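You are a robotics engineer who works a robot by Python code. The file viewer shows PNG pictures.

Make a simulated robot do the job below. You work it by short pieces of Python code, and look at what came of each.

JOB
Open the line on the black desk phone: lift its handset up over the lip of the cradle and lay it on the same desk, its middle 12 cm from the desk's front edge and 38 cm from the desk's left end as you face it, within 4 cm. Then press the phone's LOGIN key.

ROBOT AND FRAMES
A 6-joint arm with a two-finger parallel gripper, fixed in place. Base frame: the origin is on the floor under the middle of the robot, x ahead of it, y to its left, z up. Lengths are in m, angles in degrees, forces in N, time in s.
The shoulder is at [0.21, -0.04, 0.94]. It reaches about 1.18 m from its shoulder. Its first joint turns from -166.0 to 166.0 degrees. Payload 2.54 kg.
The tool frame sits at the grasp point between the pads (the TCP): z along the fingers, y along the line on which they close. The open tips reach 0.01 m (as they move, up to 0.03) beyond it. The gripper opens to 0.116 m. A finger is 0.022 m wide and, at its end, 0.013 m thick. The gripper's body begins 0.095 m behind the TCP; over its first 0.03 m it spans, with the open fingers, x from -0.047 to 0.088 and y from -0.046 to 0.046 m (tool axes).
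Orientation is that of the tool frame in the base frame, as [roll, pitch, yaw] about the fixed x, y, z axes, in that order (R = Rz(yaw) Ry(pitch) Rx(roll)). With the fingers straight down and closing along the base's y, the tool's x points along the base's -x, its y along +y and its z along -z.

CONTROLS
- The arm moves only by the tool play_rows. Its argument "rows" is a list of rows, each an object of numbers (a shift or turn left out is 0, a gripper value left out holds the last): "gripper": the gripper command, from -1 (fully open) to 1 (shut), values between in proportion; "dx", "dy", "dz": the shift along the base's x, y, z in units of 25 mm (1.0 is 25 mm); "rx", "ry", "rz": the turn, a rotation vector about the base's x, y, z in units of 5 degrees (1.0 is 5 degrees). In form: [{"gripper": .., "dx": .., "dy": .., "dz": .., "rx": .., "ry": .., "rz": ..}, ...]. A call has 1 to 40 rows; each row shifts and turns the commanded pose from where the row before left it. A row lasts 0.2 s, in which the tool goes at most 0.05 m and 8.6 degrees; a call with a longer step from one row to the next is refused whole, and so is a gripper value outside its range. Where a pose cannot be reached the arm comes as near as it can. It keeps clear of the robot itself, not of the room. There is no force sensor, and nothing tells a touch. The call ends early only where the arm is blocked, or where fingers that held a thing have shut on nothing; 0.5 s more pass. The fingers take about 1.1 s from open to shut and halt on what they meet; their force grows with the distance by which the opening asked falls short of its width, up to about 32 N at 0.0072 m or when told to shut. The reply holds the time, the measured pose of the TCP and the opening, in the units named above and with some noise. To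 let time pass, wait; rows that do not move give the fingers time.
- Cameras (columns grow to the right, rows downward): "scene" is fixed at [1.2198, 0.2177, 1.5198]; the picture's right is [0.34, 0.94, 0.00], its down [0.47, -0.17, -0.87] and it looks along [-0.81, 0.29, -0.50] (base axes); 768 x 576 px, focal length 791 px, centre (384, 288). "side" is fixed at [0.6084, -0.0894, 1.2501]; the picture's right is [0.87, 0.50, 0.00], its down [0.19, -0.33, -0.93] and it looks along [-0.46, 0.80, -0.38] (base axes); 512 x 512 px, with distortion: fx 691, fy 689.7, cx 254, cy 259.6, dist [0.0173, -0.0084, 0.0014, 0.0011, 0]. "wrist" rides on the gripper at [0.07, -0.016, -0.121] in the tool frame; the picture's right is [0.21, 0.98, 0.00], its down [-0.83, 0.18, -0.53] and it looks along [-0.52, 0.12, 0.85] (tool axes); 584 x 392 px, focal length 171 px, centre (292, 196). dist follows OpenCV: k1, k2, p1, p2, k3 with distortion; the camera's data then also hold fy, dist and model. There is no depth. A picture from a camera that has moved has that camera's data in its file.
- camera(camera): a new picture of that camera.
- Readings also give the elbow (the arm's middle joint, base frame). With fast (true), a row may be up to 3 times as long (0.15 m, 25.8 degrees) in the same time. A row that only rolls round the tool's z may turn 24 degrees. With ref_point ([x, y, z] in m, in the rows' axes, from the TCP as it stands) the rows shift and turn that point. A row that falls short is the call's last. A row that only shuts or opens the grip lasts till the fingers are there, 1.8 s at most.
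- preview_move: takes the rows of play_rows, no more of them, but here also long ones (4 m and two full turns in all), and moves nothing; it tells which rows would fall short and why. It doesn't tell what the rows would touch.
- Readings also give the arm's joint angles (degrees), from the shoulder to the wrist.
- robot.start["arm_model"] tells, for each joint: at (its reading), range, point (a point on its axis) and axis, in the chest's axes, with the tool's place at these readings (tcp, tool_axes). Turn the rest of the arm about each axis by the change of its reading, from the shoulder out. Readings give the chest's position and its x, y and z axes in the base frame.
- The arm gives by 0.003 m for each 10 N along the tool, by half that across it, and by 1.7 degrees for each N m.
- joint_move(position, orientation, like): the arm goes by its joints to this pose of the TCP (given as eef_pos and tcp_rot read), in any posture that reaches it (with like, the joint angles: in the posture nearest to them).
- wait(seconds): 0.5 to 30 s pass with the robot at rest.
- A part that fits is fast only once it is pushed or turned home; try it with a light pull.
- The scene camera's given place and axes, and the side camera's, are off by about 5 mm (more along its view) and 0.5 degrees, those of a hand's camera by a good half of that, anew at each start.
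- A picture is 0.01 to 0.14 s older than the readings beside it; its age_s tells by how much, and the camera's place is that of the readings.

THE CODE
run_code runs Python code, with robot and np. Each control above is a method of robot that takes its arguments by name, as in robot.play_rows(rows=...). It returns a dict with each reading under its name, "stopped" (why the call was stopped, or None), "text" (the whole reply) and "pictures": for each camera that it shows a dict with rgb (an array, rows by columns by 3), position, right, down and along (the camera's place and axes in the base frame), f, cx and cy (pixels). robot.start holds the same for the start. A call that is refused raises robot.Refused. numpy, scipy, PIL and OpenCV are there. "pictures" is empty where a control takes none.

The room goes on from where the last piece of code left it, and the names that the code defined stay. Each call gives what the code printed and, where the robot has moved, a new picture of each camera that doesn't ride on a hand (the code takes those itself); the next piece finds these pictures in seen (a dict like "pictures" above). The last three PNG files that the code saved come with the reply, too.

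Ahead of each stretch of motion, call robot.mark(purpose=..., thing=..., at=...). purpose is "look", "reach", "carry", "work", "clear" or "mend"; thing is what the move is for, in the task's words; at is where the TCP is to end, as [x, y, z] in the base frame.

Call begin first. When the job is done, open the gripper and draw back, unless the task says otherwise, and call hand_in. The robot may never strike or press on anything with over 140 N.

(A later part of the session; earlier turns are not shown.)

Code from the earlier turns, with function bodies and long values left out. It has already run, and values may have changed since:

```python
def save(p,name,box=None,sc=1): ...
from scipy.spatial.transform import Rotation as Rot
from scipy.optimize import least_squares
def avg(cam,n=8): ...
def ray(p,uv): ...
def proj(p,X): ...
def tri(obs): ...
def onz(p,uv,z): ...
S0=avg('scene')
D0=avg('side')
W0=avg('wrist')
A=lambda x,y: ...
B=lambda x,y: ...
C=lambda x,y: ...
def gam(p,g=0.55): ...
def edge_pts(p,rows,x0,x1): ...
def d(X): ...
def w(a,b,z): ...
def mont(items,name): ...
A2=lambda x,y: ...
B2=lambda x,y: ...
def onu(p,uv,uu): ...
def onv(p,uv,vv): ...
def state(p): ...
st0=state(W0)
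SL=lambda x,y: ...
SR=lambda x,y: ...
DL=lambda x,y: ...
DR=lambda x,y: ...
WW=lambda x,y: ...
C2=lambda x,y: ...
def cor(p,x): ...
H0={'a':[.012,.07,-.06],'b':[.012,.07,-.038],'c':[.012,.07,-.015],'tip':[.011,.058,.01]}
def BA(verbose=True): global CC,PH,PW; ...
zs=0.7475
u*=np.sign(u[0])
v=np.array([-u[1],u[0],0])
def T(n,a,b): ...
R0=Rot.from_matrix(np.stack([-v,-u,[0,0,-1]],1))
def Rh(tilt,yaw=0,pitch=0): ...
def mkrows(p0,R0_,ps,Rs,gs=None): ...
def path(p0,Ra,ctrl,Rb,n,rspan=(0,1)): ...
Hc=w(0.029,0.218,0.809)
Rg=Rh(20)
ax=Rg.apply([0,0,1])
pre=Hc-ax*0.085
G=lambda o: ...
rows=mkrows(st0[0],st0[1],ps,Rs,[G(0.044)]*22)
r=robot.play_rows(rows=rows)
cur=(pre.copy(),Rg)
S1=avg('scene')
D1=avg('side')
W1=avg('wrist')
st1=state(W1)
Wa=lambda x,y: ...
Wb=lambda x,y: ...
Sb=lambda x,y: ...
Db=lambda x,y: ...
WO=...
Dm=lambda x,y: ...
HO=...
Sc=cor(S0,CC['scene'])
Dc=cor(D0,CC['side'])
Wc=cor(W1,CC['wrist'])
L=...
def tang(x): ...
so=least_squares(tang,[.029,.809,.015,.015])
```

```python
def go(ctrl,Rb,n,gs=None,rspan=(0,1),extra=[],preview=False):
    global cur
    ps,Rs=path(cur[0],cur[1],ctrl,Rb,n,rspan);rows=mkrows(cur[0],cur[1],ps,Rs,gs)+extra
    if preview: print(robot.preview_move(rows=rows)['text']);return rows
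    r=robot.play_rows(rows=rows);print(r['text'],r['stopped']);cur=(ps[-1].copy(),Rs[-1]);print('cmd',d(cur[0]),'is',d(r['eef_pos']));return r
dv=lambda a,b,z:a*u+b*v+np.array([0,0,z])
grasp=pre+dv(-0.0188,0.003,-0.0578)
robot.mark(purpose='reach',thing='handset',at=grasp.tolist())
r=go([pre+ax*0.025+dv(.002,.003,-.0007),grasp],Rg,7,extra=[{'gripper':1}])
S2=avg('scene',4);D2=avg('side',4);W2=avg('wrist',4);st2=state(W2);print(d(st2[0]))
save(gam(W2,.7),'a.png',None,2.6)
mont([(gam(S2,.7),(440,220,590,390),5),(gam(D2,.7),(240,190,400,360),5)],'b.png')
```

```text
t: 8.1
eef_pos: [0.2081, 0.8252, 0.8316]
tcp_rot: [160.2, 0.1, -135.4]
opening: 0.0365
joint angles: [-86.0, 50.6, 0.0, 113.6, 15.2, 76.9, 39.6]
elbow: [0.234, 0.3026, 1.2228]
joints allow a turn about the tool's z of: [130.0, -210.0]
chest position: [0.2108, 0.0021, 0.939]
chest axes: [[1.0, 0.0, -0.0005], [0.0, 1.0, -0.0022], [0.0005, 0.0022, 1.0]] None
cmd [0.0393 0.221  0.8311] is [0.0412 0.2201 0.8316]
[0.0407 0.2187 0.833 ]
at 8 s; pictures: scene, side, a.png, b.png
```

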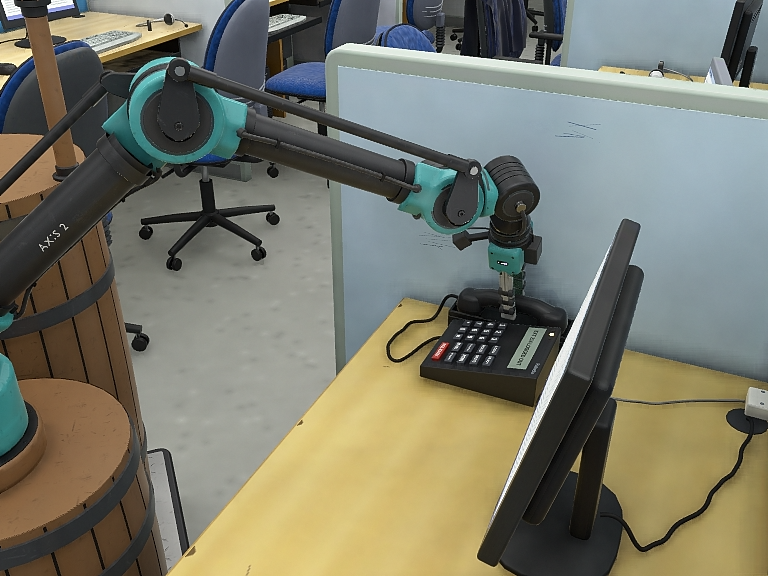

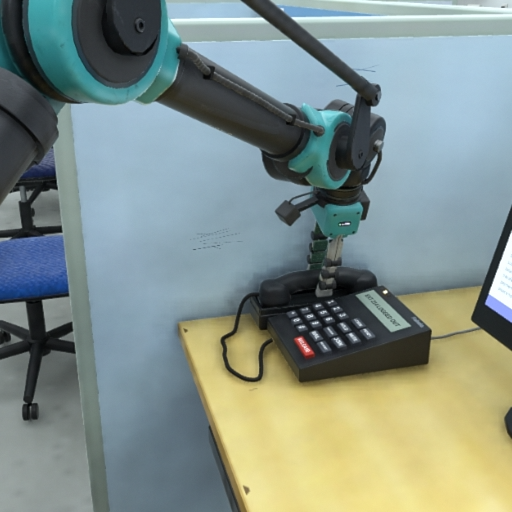

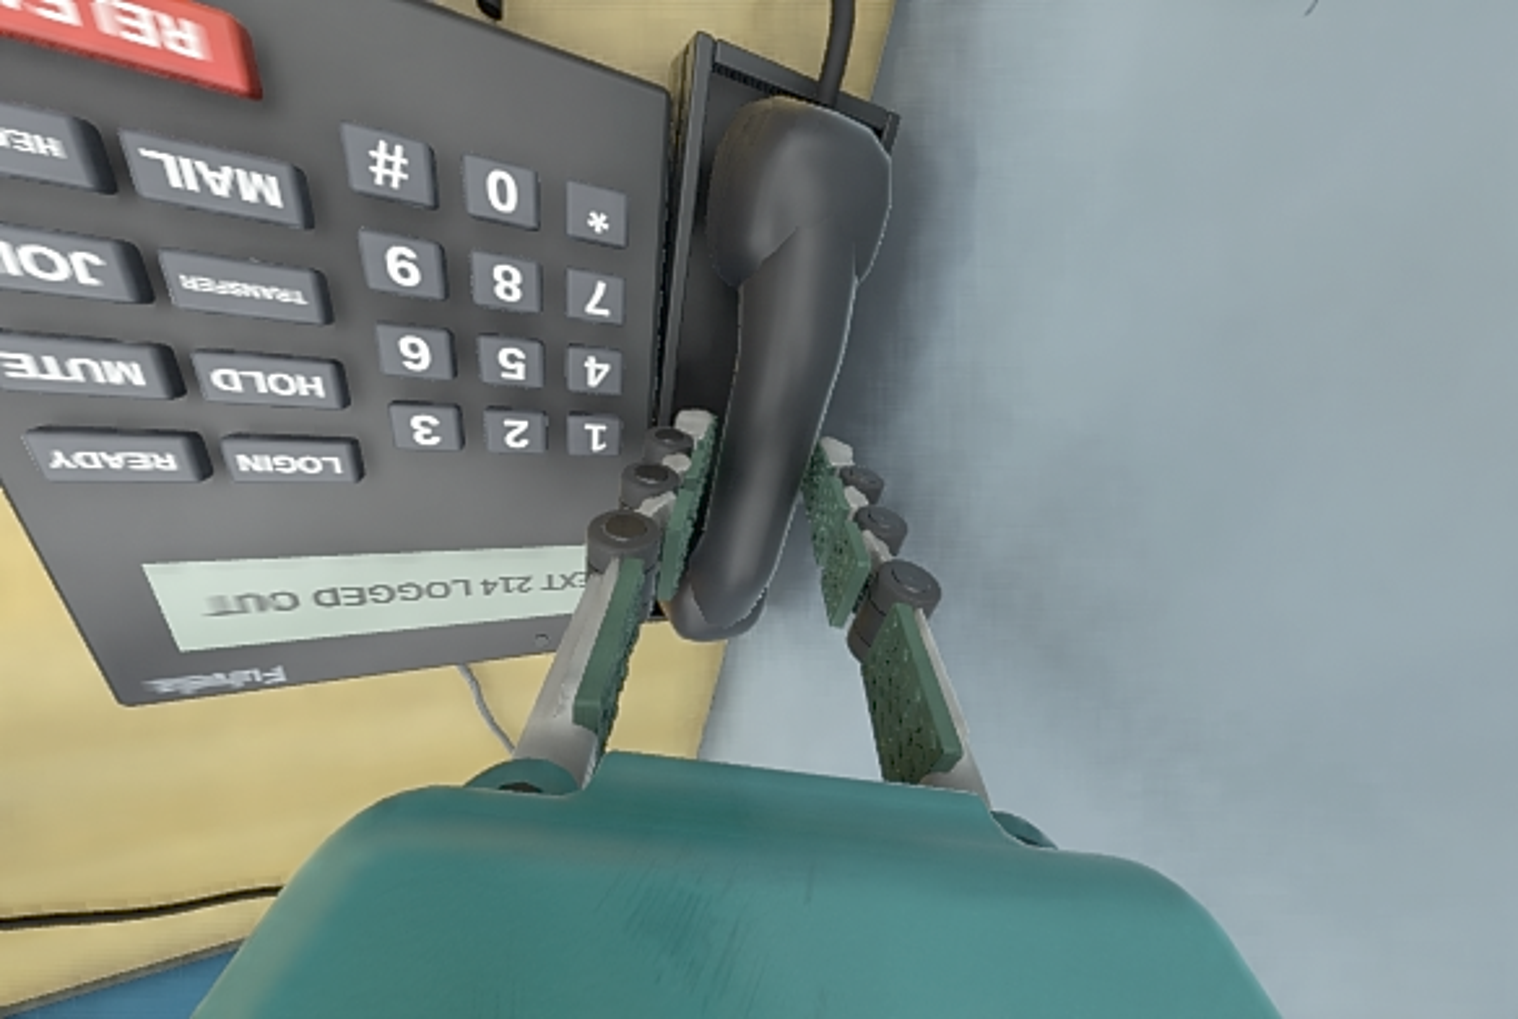

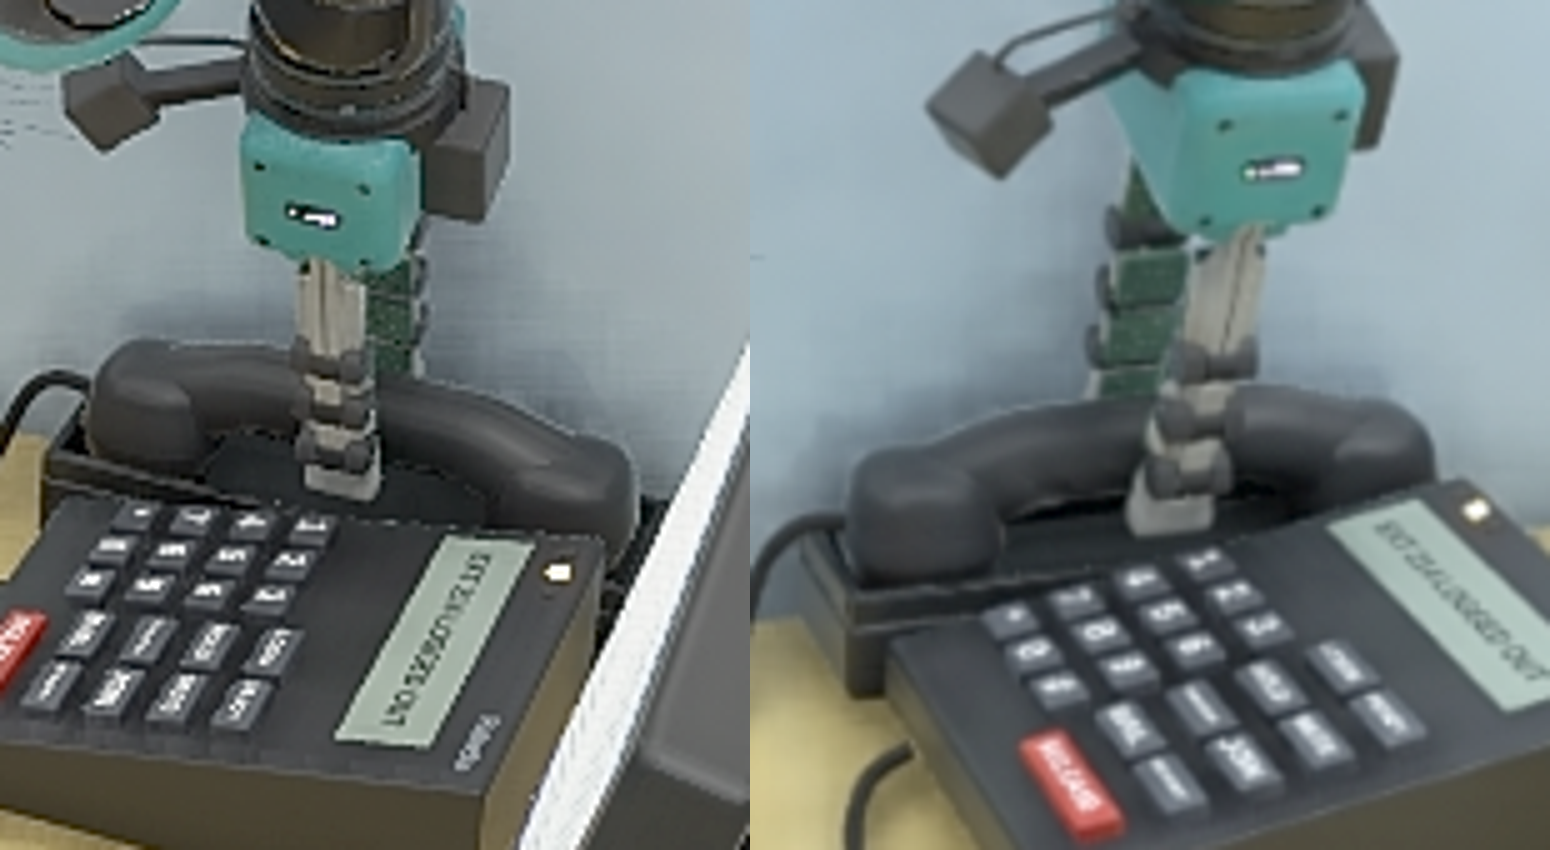

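```python
lift=grasp+dv(0.012,-0.003,0.07)
robot.mark(purpose='carry',thing='handset',at=w(0.385,0.12,0.803).tolist())
r=go([grasp+dv(0,0,.04),lift],Rg,8)
S3=avg('scene',4);D3=avg('side',4);W3=avg('wrist',4);st3=state(W3);print(d(st3[0]))
save(gam(W3,.7),'a.png',None,2.6)
mont([(gam(S3,.7),(380,180,590,400),4),(gam(D3,.7),(210,170,400,390),4)],'b.png')
```

```text
t: 10.2
eef_pos: [0.2146, 0.816, 0.9008]
tcp_rot: [160.2, 0.2, -135.4]
opening: 0.0365
joint angles: [-85.5, 45.8, 0.0, 107.3, 15.3, 76.9, 39.0]
elbow: [0.2365, 0.2791, 1.2481]
joints allow a turn about the tool's z of: [130.0, -210.0]
chest position: [0.2108, 0.0021, 0.939]
chest axes: [[1.0, 0.0, -0.0005], [0.0, 1.0, -0.0023], [0.0005, 0.0023, 1.0]] None
cmd [0.0513 0.218  0.9011] is [0.0523 0.2182 0.9008]
[0.0515 0.2168 0.9021]
at 10 s; pictures: scene, side, a.png, b.png
```

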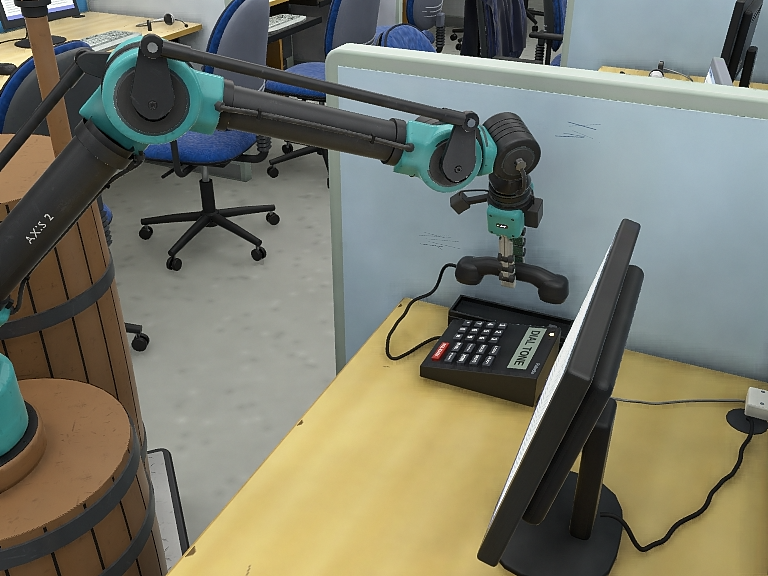

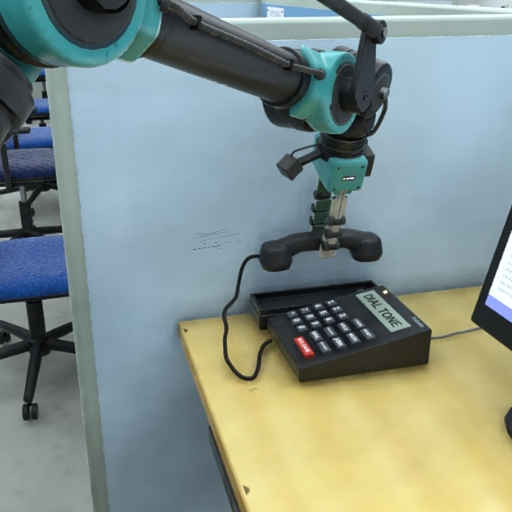

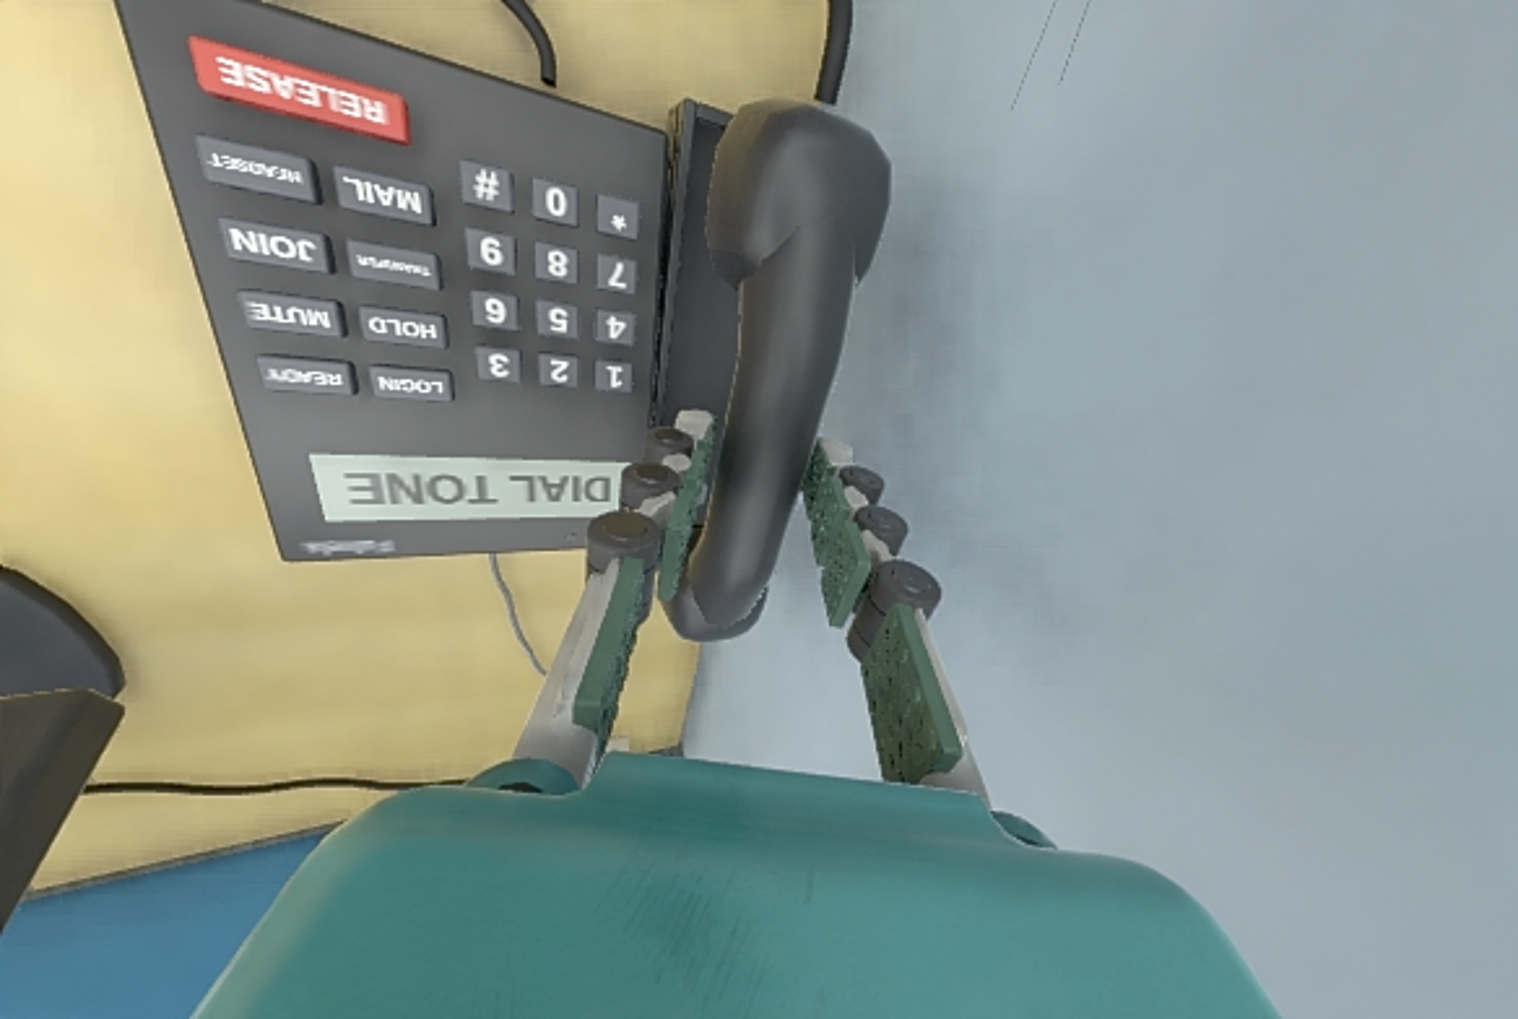

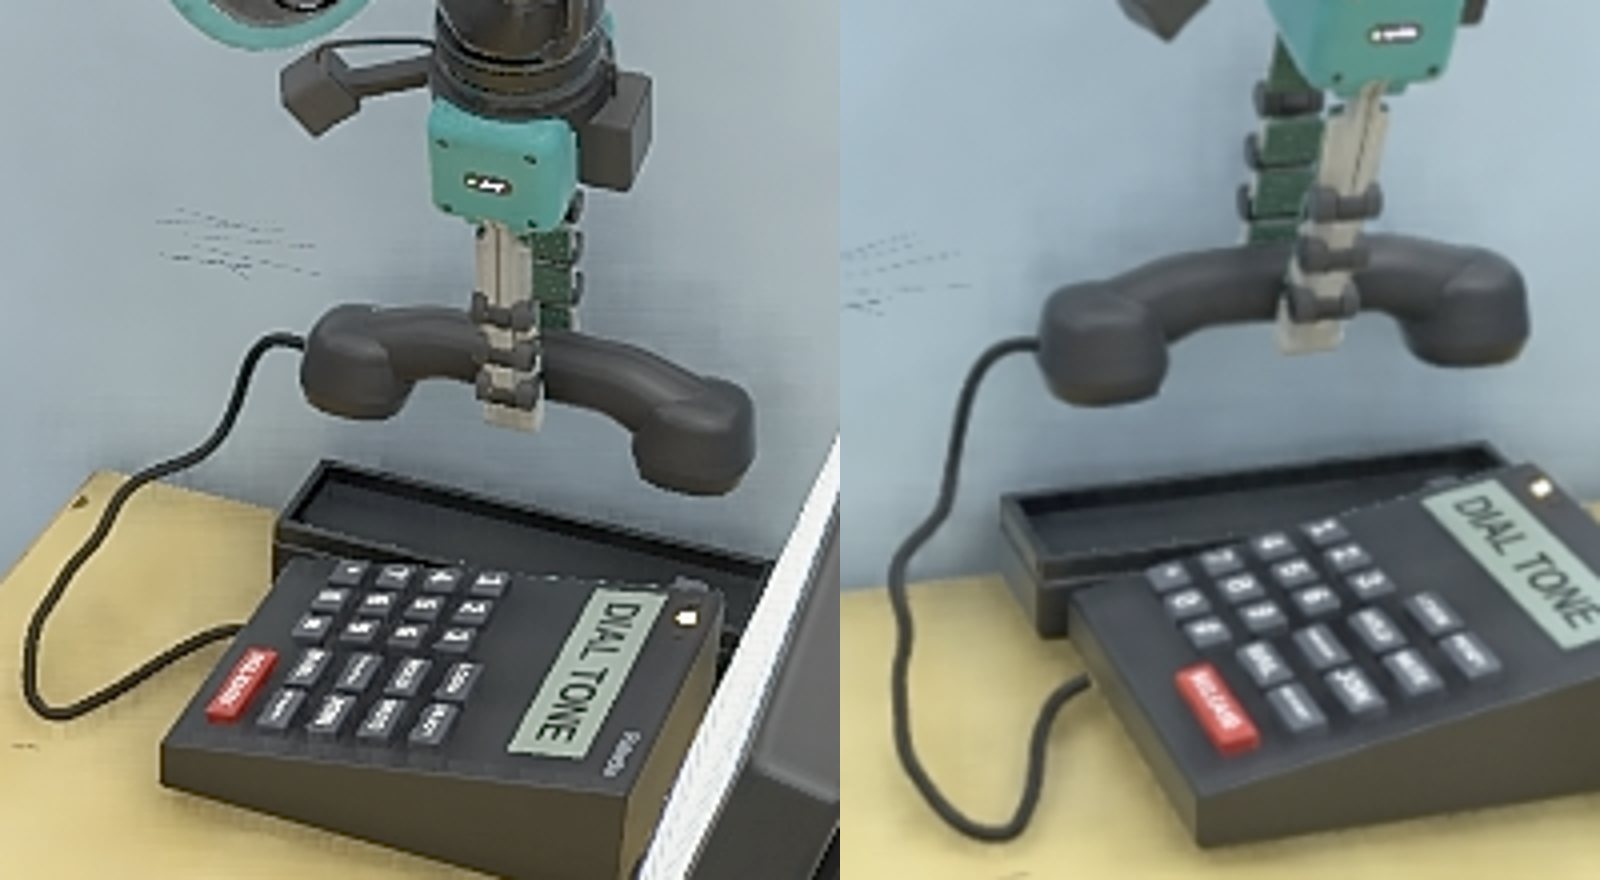

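```python
for uu in(.058,.064):print(onu(Dc,(276.25,271.5),uu),onu(Dc,(210+(1465-840)/4,170+367/4),uu),onu(Sc,(380+360/4,180+419/4),uu),onu(Sc,(380+695/4,180+494/4),uu))
hT=Rg.inv().apply(w(0.0346,0.221,0.8153)-grasp);print(hT)
Rp=Rh(20,-90);place=w(0.38,0.1215,0.8153-0.0285)-Rp.apply(hT);print(d(place))
hov=place+dv(0,0,.008)
ctrl=[w(0.13,0.16,0.91),w(0.39,0.10,0.90),hov+dv(0,0,.08),hov]
ps,Rs=path(cur[0],cur[1],ctrl,Rp,24,(.1,.85))
for p,R in list(zip(ps,Rs))[::2]:
    c_=p+R.apply(hT);x=R.apply([1,0,0]);print(d(c_),d(c_+.1*x)[:2],d(c_-.1*x)[:2])
rows=go(ctrl,Rp,24,rspan=(.1,.85),preview=True);print(max(np.linalg.norm([q['rx'],q['ry'],q['rz']]) for q in rows)*5)
```

```text
[0.058  0.1423 0.8454] [0.058  0.2875 0.846 ] [0.058  0.1484 0.8449] [0.058  0.2941 0.8447]
[0.064  0.1404 0.848 ] [0.064  0.2846 0.8486] [0.064  0.1503 0.8485] [0.064  0.2952 0.8483]
[-0.     -0.001   0.0164]
[0.38   0.1168 0.8026]
[0.0482 0.2168 0.8855] [0.0482 0.1168] [0.0482 0.3168]
[0.062  0.2081 0.8866] [0.0615 0.1081] [0.0625 0.3081]
[0.0932 0.1927 0.888 ] [0.0843 0.0931] [0.102  0.2923]
[0.1431 0.1734 0.8884] [0.1178 0.0767] [0.1683 0.2702]
[0.2058 0.1538 0.8868] [0.1597 0.065 ] [0.2519 0.2426]
[0.2695 0.1374 0.8824] [0.2025 0.0631] [0.3364 0.2117]
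[0.3219 0.1265 0.8743] [0.2381 0.0718] [0.4056 0.1811]
[0.3563 0.1213 0.8618] [0.262 0.088] [0.4506 0.1545]
[0.3734 0.1201 0.845 ] [0.2745 0.1055] [0.4723 0.1348]
[0.3792 0.1207 0.8257] [0.2792 0.118 ] [0.4791 0.1234]
[0.38   0.1213 0.8078] [0.28   0.1213] [0.48   0.1213]
[0.38   0.1215 0.7964] [0.28   0.1215] [0.48   0.1215]
every row is in reach
7.491358024691367
at 10 s; pictures: scene, side
```

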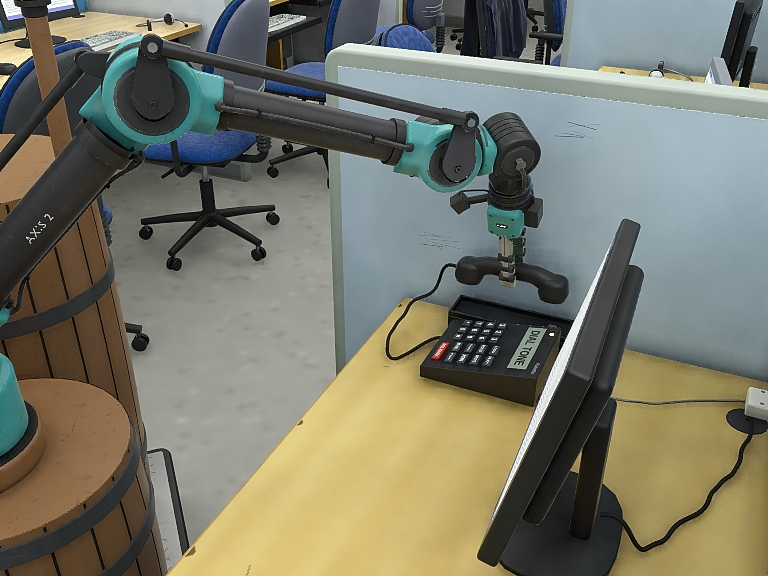

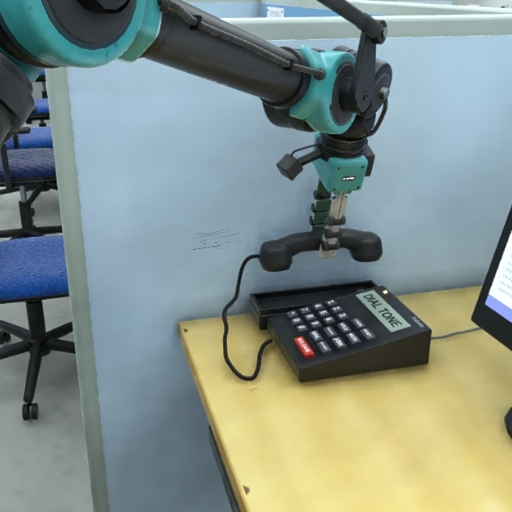

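```python
robot.mark(purpose='carry',thing='handset',at=place.tolist())
r=go(ctrl,Rp,24,rspan=(.1,.85))
S4=avg('scene',4);D4=avg('side',4);W4=avg('wrist',4);st4=state(W4);print(d(st4[0]))
save(gam(W4,.7),'a.png',None,2.6)
mont([(gam(S4,.7),(300,290,500,510),4),(gam(D4,.7),(210,292,410,512),4)],'b.png')
```

```text
t: 15.2
eef_pos: [0.3723, 0.5107, 0.8139]
tcp_rot: [159.8, 0.7, 135.2]
opening: 0.0299
joint angles: [-78.4, 21.0, 0.0, 141.9, -12.1, 73.6, 124.8]
elbow: [0.2418, 0.115, 1.3562]
joints allow a turn about the tool's z of: [40.0, -290.0]
chest position: [0.2108, 0.0011, 0.9379]
chest axes: [[1.0, 0.0, -0.0004], [0.0, 1.0, -0.001], [0.0004, 0.001, 1.0]] None
cmd [0.38   0.1168 0.8106] is [0.3799 0.1143 0.8139]
[0.3796 0.1151 0.8146]
at 15 s; pictures: scene, side, a.png, b.png
```

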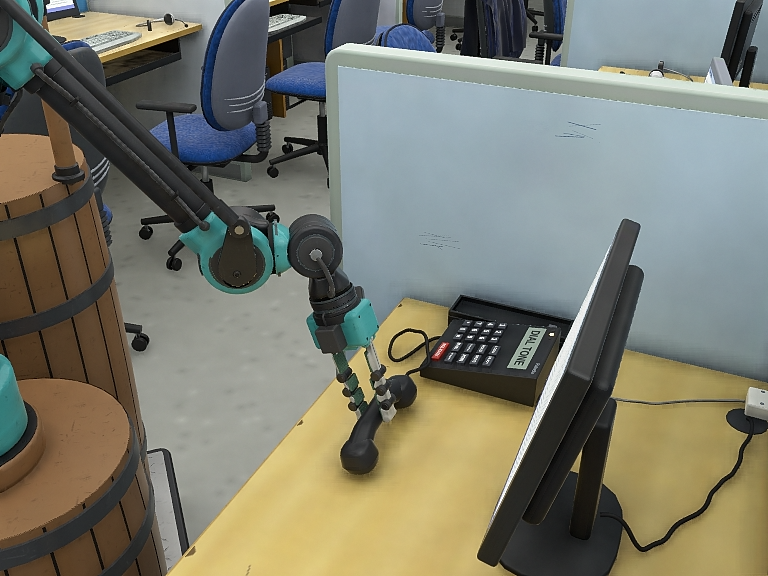

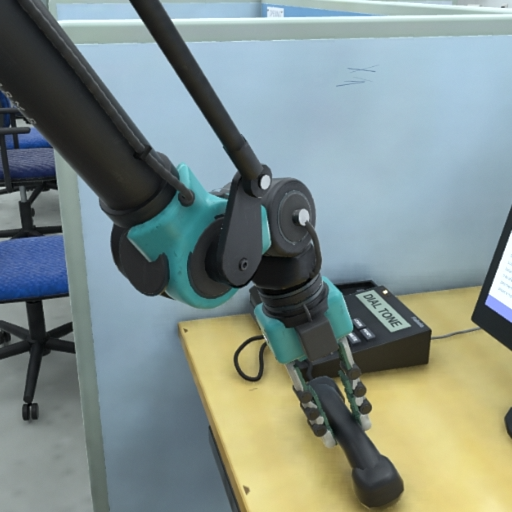

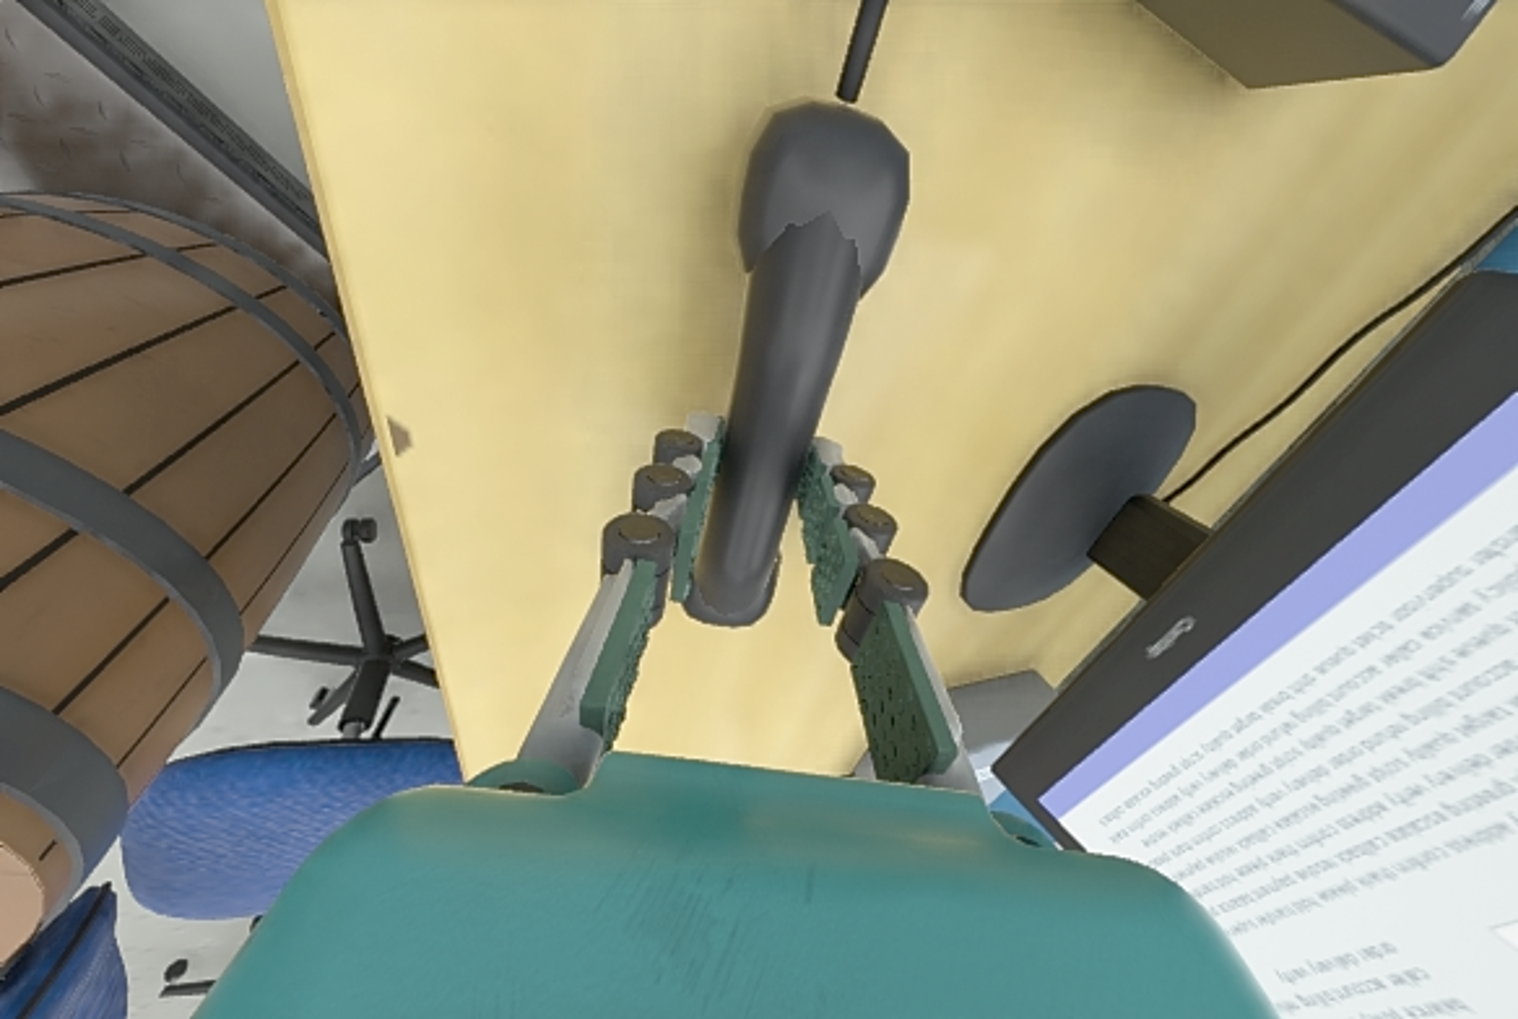

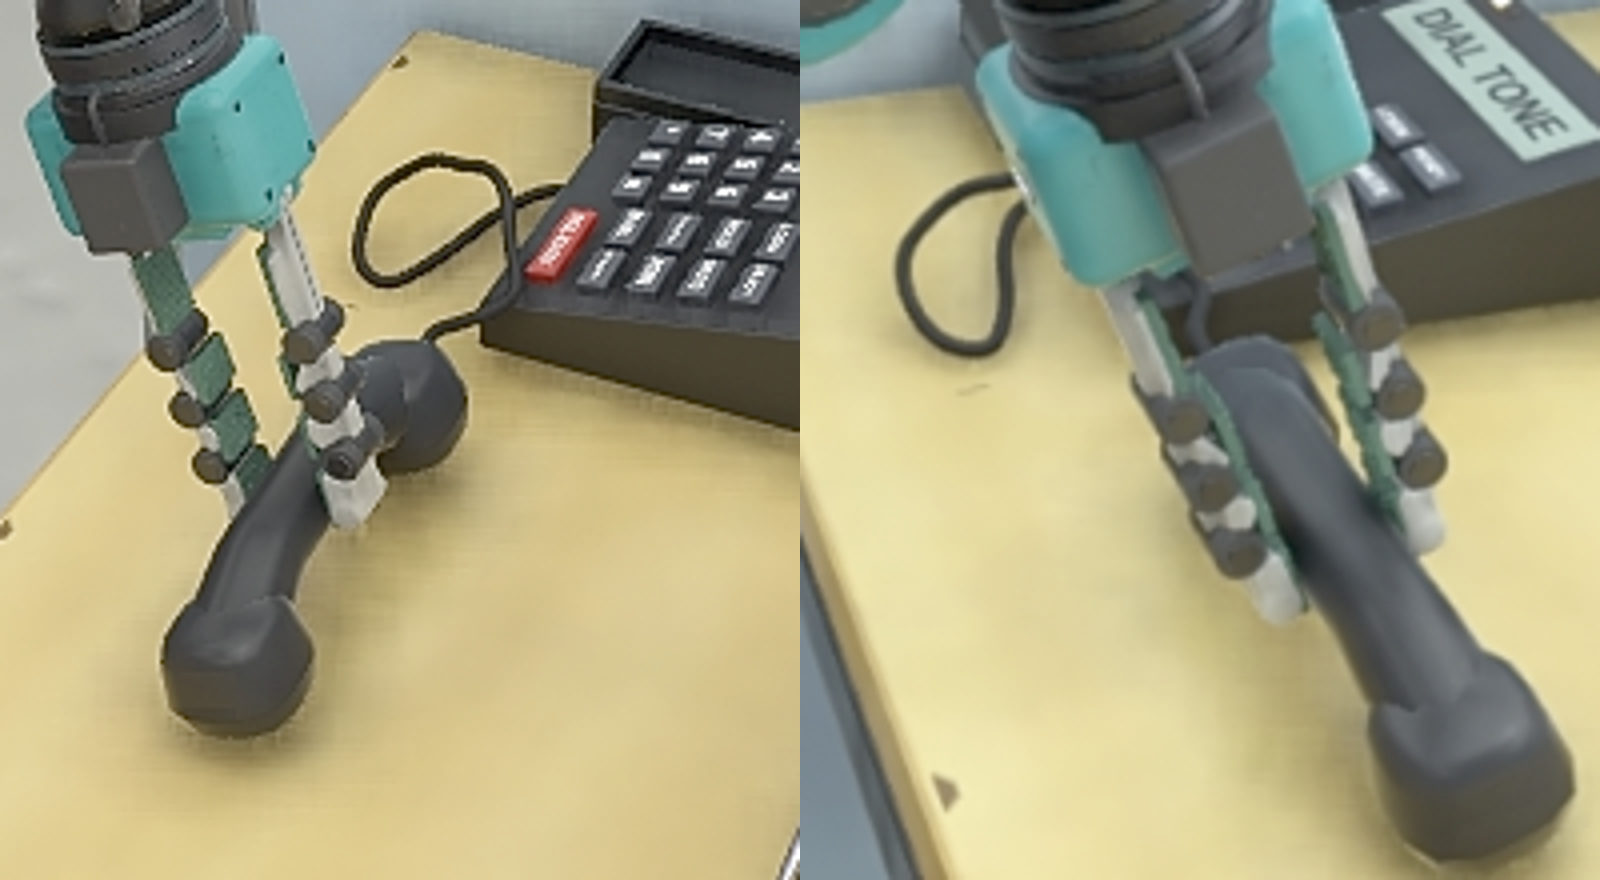

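```python
Sq=lambda x,y:(300+x/4,290+y/4);Dq=lambda x,y:(210+(x-800)/4,292+y/4);Wq=lambda x,y:(x/2.6,y/2.6)
S3q=lambda x,y:(380+x/4,180+y/4);D3q=lambda x,y:(210+(x-840)/4,170+y/4)
W4c=cor(W4,CC['wrist']);W3c=cor(W3,CC['wrist'])
print('chip',[ (d(x[0]),x[1]) for x in [tri([(W4c,Wq(399,437)),(Dc,Dq(945,792))])]])
# silhouette points of the two cups: (pose, cup sign, camera, pixel)
OB=[]
def add(k,sg,p,f,l):
    for q in l:OB.append((k,sg,*ray(p,f(*q))))
add(1,-1,Sc,Sq,[(178,615),(163,650),(166,695),(190,726),(235,737),(280,726),(305,695),(314,655),(302,620)])
add(1,-1,Dc,Dq,[(1369,735),(1378,780),(1400,835),(1445,861),(1500,857),(1550,832),(1574,790),(1560,735),(1530,675)])
add(1,1,Sc,Sq,[(380,342),(410,339),(450,362),(467,405),(455,448),(420,471),(390,472)])
add(1,1,Dc,Dq,[(1225,345),(1262,336),(1295,355),(1320,398)])
add(1,1,W4c,Wq,[(741,240),(742,190),(757,140),(785,108),(815,101),(880,120),(908,155),(906,210),(885,265)])
add(1,-1,W4c,Wq,[(690,614),(710,624),(740,626),(765,612),(777,580)])
add(0,-1,Sc,S3q,[(634,445),(645,478),(695,494),(738,485),(753,445),(751,400),(728,380)])
add(0,1,Sc,S3q,[(345,305),(315,322),(301,370),(310,405),(360,419),(398,408),(412,382)])
add(0,-1,Dc,D3q,[(1402,330),(1418,358),(1465,367),(1515,357),(1530,320),(1524,275),(1490,251)])
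add(0,1,Dc,D3q,[(1085,283),(1050,295),(1038,335),(1052,390),(1105,406),(1152,394),(1167,355)])
add(0,1,W3c,Wq,[(712,255),(708,200),(718,140),(750,104),(790,99),(860,122),(889,165),(887,215),(868,262)])
add(0,-1,W3c,Wq,[(668,615),(685,636),(715,640),(750,630),(765,605)])
ts=np.linspace(-.03,.03,121)
def res(x):
    L_,dz,a,b,c_,n1,n2,tp=x[:8];out=[]
    pose=[(st3[0]+st3[1].apply(x[8:11]),st3[1]*Rot.from_rotvec(x[11:14])),(st4[0]+st4[1].apply(x[14:17]),st4[1]*Rot.from_rotvec(x[17:20]))]
    Ms=[p[1].as_matrix() for p in pose]
    for k,sg,o,dd in OB:
        o=(o-pose[k][0])@Ms[k]-[sg*L_,0,dz];dd=dd@Ms[k];Q=o+np.outer(-o@dd+ts,dd)
        sc=1+tp*Q[:,2]/c_
        F=((np.abs(Q[:,0]/a/sc)**n1+np.abs(Q[:,1]/b/sc)**n1)**(n2/n1)+np.abs(Q[:,2]/c_)**n2)**(1/n2)
        out.append((F.min()-1)*22)
    return np.r_[out,(x[8:11]-[0,-.001,.0175])*[200,1000,1000],(x[11]-rl)*100,(x[17])*50,x[15]*500]
rl=(Rg.inv()*R0).as_rotvec()[0]
so=least_squares(res,[.076,.018,.024,.024,.019,3,3,0, 0,-.001,.0175,rl,0,0, 0,0,.02,0,0,0],x_scale=[.001]*5+[.1,.1,.01]+[.001]*3+[.01]*3+[.001]*3+[.01]*3);x=so.x
print(x[:8],np.std(so.fun));print(x[8:11],np.degrees(x[11:14]));print(x[14:17],np.degrees(x[17:20]))
for st,i in((st3,8),(st4,14)):
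    for sg in(1,-1):print(d(st[0]+st[1].apply(x[i:i+3]+Rot.from_rotvec(x[i+3:i+6]).apply([sg*x[0],0,x[1]]))))
```

```text
chip [(array([0.3993, 0.0067, 0.749 ]), [0.0, 0.0])]
[0.0732 0.0189 0.0229 0.0228 0.0206 2.811  3.7205 0.0241] 0.6994061478324556
[ 0.0006 -0.0006  0.0176] [20.0563  0.2925 -0.2649]
[0.0018 0.0004 0.0203] [ 0.4217  3.4867 -0.0323]
[0.0463 0.143  0.8665]
[0.046  0.2895 0.8663]
[0.304  0.1269 0.7809]
[0.4502 0.1308 0.7747]
at 15 s; pictures: none, as the robot has not moved
```

```python
cT=x[14:17]+Rot.from_rotvec(x[17:20]).apply([0,0,x[1]])
Ru=Rh(0,-90)*Rot.from_rotvec([0,np.radians(3),0]).inv()
c0=cur[0]+cur[1].apply(cT);c1=w(0.379,0.122,0.768);print(d(c0))
cs,Rs=path(c0,cur[1],[(c0+c1)/2+dv(0,0,.007),c1],Ru,8)
ps=[c_-R.apply(cT) for c_,R in zip(cs,Rs)]
rows=mkrows(cur[0],cur[1],ps,Rs)
robot.mark(purpose='carry',thing='handset',at=ps[-1].tolist())
r=robot.play_rows(rows=rows);cur=(ps[-1].copy(),Rs[-1]);print(r['text'],d(cur[0]),d(r['eef_pos']),Ru.as_euler('xyz',degrees=True))
S5=avg('scene',4);D5=avg('side',4);W5=avg('wrist',4);st5=state(W5);print(d(st5[0]))
save(gam(W5,.7),'a.png',None,2.6)
mont([(gam(S5,.7),(300,290,500,510),4),(gam(D5,.7),(210,292,410,512),4)],'b.png')
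```

```text
[0.377  0.1305 0.7738]
t: 17.1
eef_pos: [0.3783, 0.5153, 0.8087]
tcp_rot: [-179.9, 2.7, 134.8]
opening: 0.0299
joint angles: [-74.1, 27.5, 0.0, 135.1, -2.3, 91.3, 119.3]
elbow: [0.2657, 0.1553, 1.334]
joints allow a turn about the tool's z of: [50.0, -290.0]
chest position: [0.211, 0.0015, 0.9379]
chest axes: [[1.0, 0.0, -0.0006], [0.0, 1.0, -0.0014], [0.0006, 0.0014, 1.0]] [0.3799 0.1218 0.8074] [0.3808 0.1218 0.8087] [180.       3.     134.9136]
[0.3806 0.1212 0.8099]
at 17 s; pictures: scene, side, a.png, b.png
```

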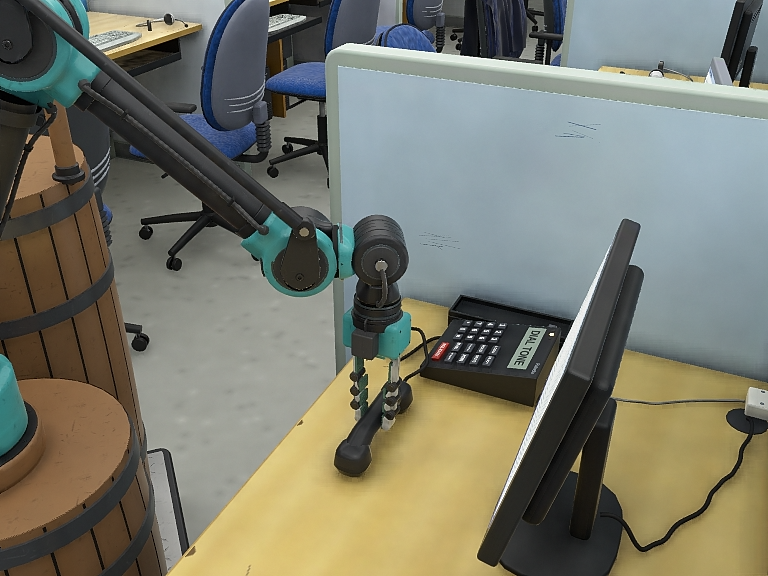

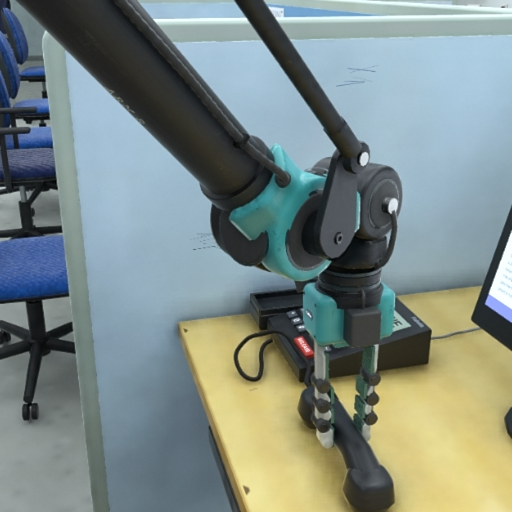

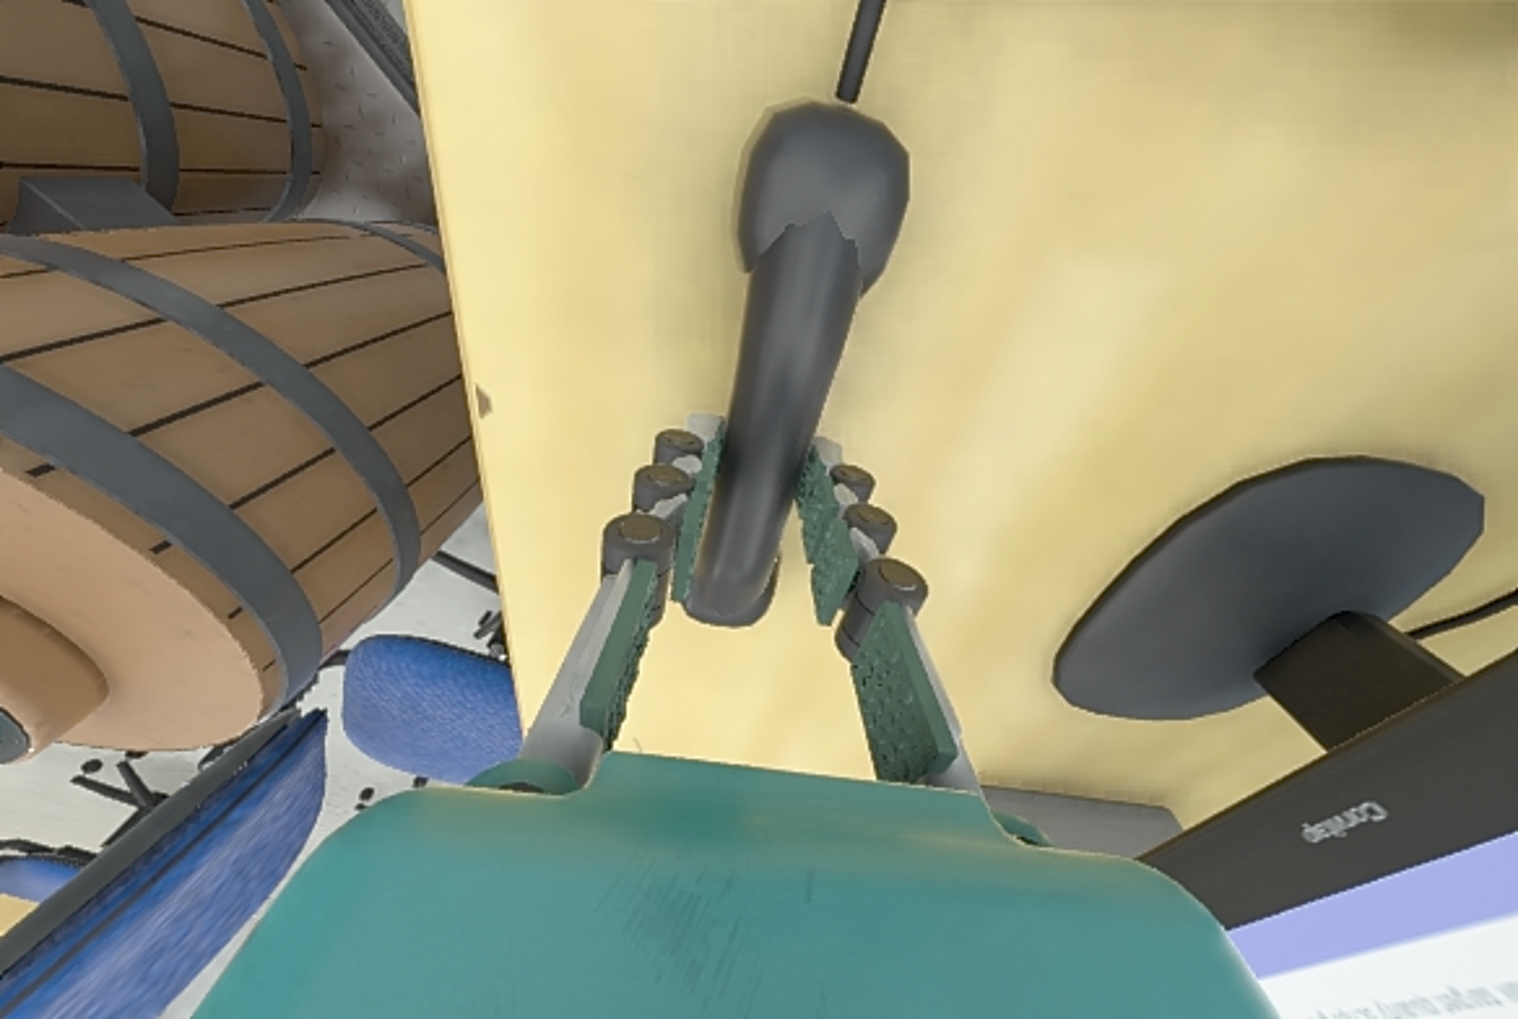

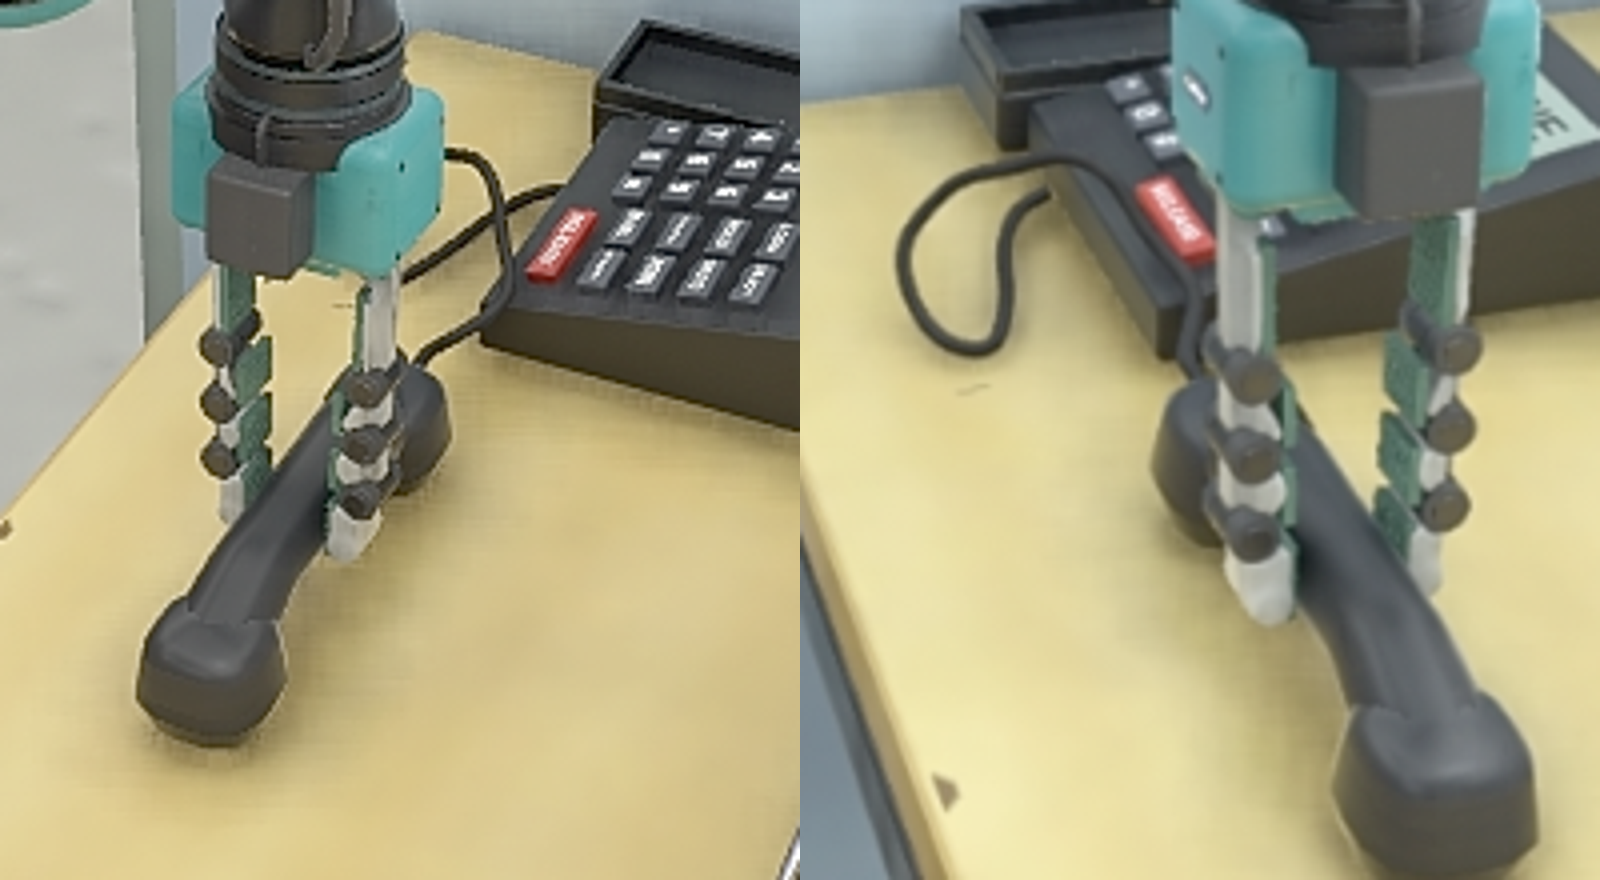

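```python
Rk=Rh(10,-90);ak=Rk.apply([0,0,1]);ey=Rk.apply([0,1,0])
Kc=PW['f11'].copy();aim=Kc+ey*0.003
hk=aim-ak*(0.030+0.020)
up=cur[0]+dv(0,0,.055)
robot.mark(purpose='clear',thing='handset',at=up.tolist())
p1=cur[0]+dv(0,0,-.0015)
rows=mkrows(cur[0],cur[1],[p1],[cur[1]])+[{'gripper':G(.06)}]
ps,Rs=path(p1,cur[1],[up],cur[1],5);rows+=mkrows(p1,cur[1],ps,Rs)
r=robot.play_rows(rows=rows);cur=(up,cur[1]);print(r['text'],r['stopped'])
if r['stopped'] is None and r['opening']>.05 and np.linalg.norm(r['eef_pos']-up)<.004:
    robot.mark(purpose='reach',thing='LOGIN key',at=hk.tolist())
    r=go([up+dv(-.04,0.01,.06),hk-ak*.07,hk],Rk,14,gs=[None,None,1]+[None]*11)
S6=avg('scene');D6=avg('side');W6=avg('wrist');st6=state(W6);print(d(st6[0]))
save(gam(W6,.7),'a.png',(150,60,430,280),5)
mont([(gam(S6,.7),(440,280,560,390),7),(gam(D6,.7),(290,260,400,370),7)],'b.png')
```

```text
t: 19.5
eef_pos: [0.3775, 0.516, 0.8627]
tcp_rot: [179.9, 3.1, 134.9]
opening: 0.0601
joint angles: [-74.5, 22.8, 0.0, 127.9, -2.8, 91.4, 119.6]
elbow: [0.2554, 0.1267, 1.3498]
joints allow a turn about the tool's z of: [50.0, -290.0]
chest position: [0.2109, 0.0013, 0.9379]
chest axes: [[1.0, 0.0, -0.0006], [0.0, 1.0, -0.0013], [0.0006, 0.0013, 1.0]] None
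t: 22.7
eef_pos: [0.2982, 0.7401, 0.8522]
tcp_rot: [170.1, -0.1, 134.9]
opening: 0.0
joint angles: [-85.6, 41.8, 0.0, 116.5, -6.5, 82.3, 131.2]
elbow: [0.233, 0.2566, 1.2737]
joints allow a turn about the tool's z of: [40.0, -300.0]
chest position: [0.2111, 0.0025, 0.9398]
chest axes: [[1.0, 0.0001, -0.0005], [-0.0001, 1.0, -0.002], [0.0005, 0.002, 1.0]] None
cmd [0.165  0.2254 0.8512] is [0.1651 0.2238 0.8522]
[0.1663 0.2231 0.8546]
at 23 s; pictures: scene, side, a.png, b.png
```

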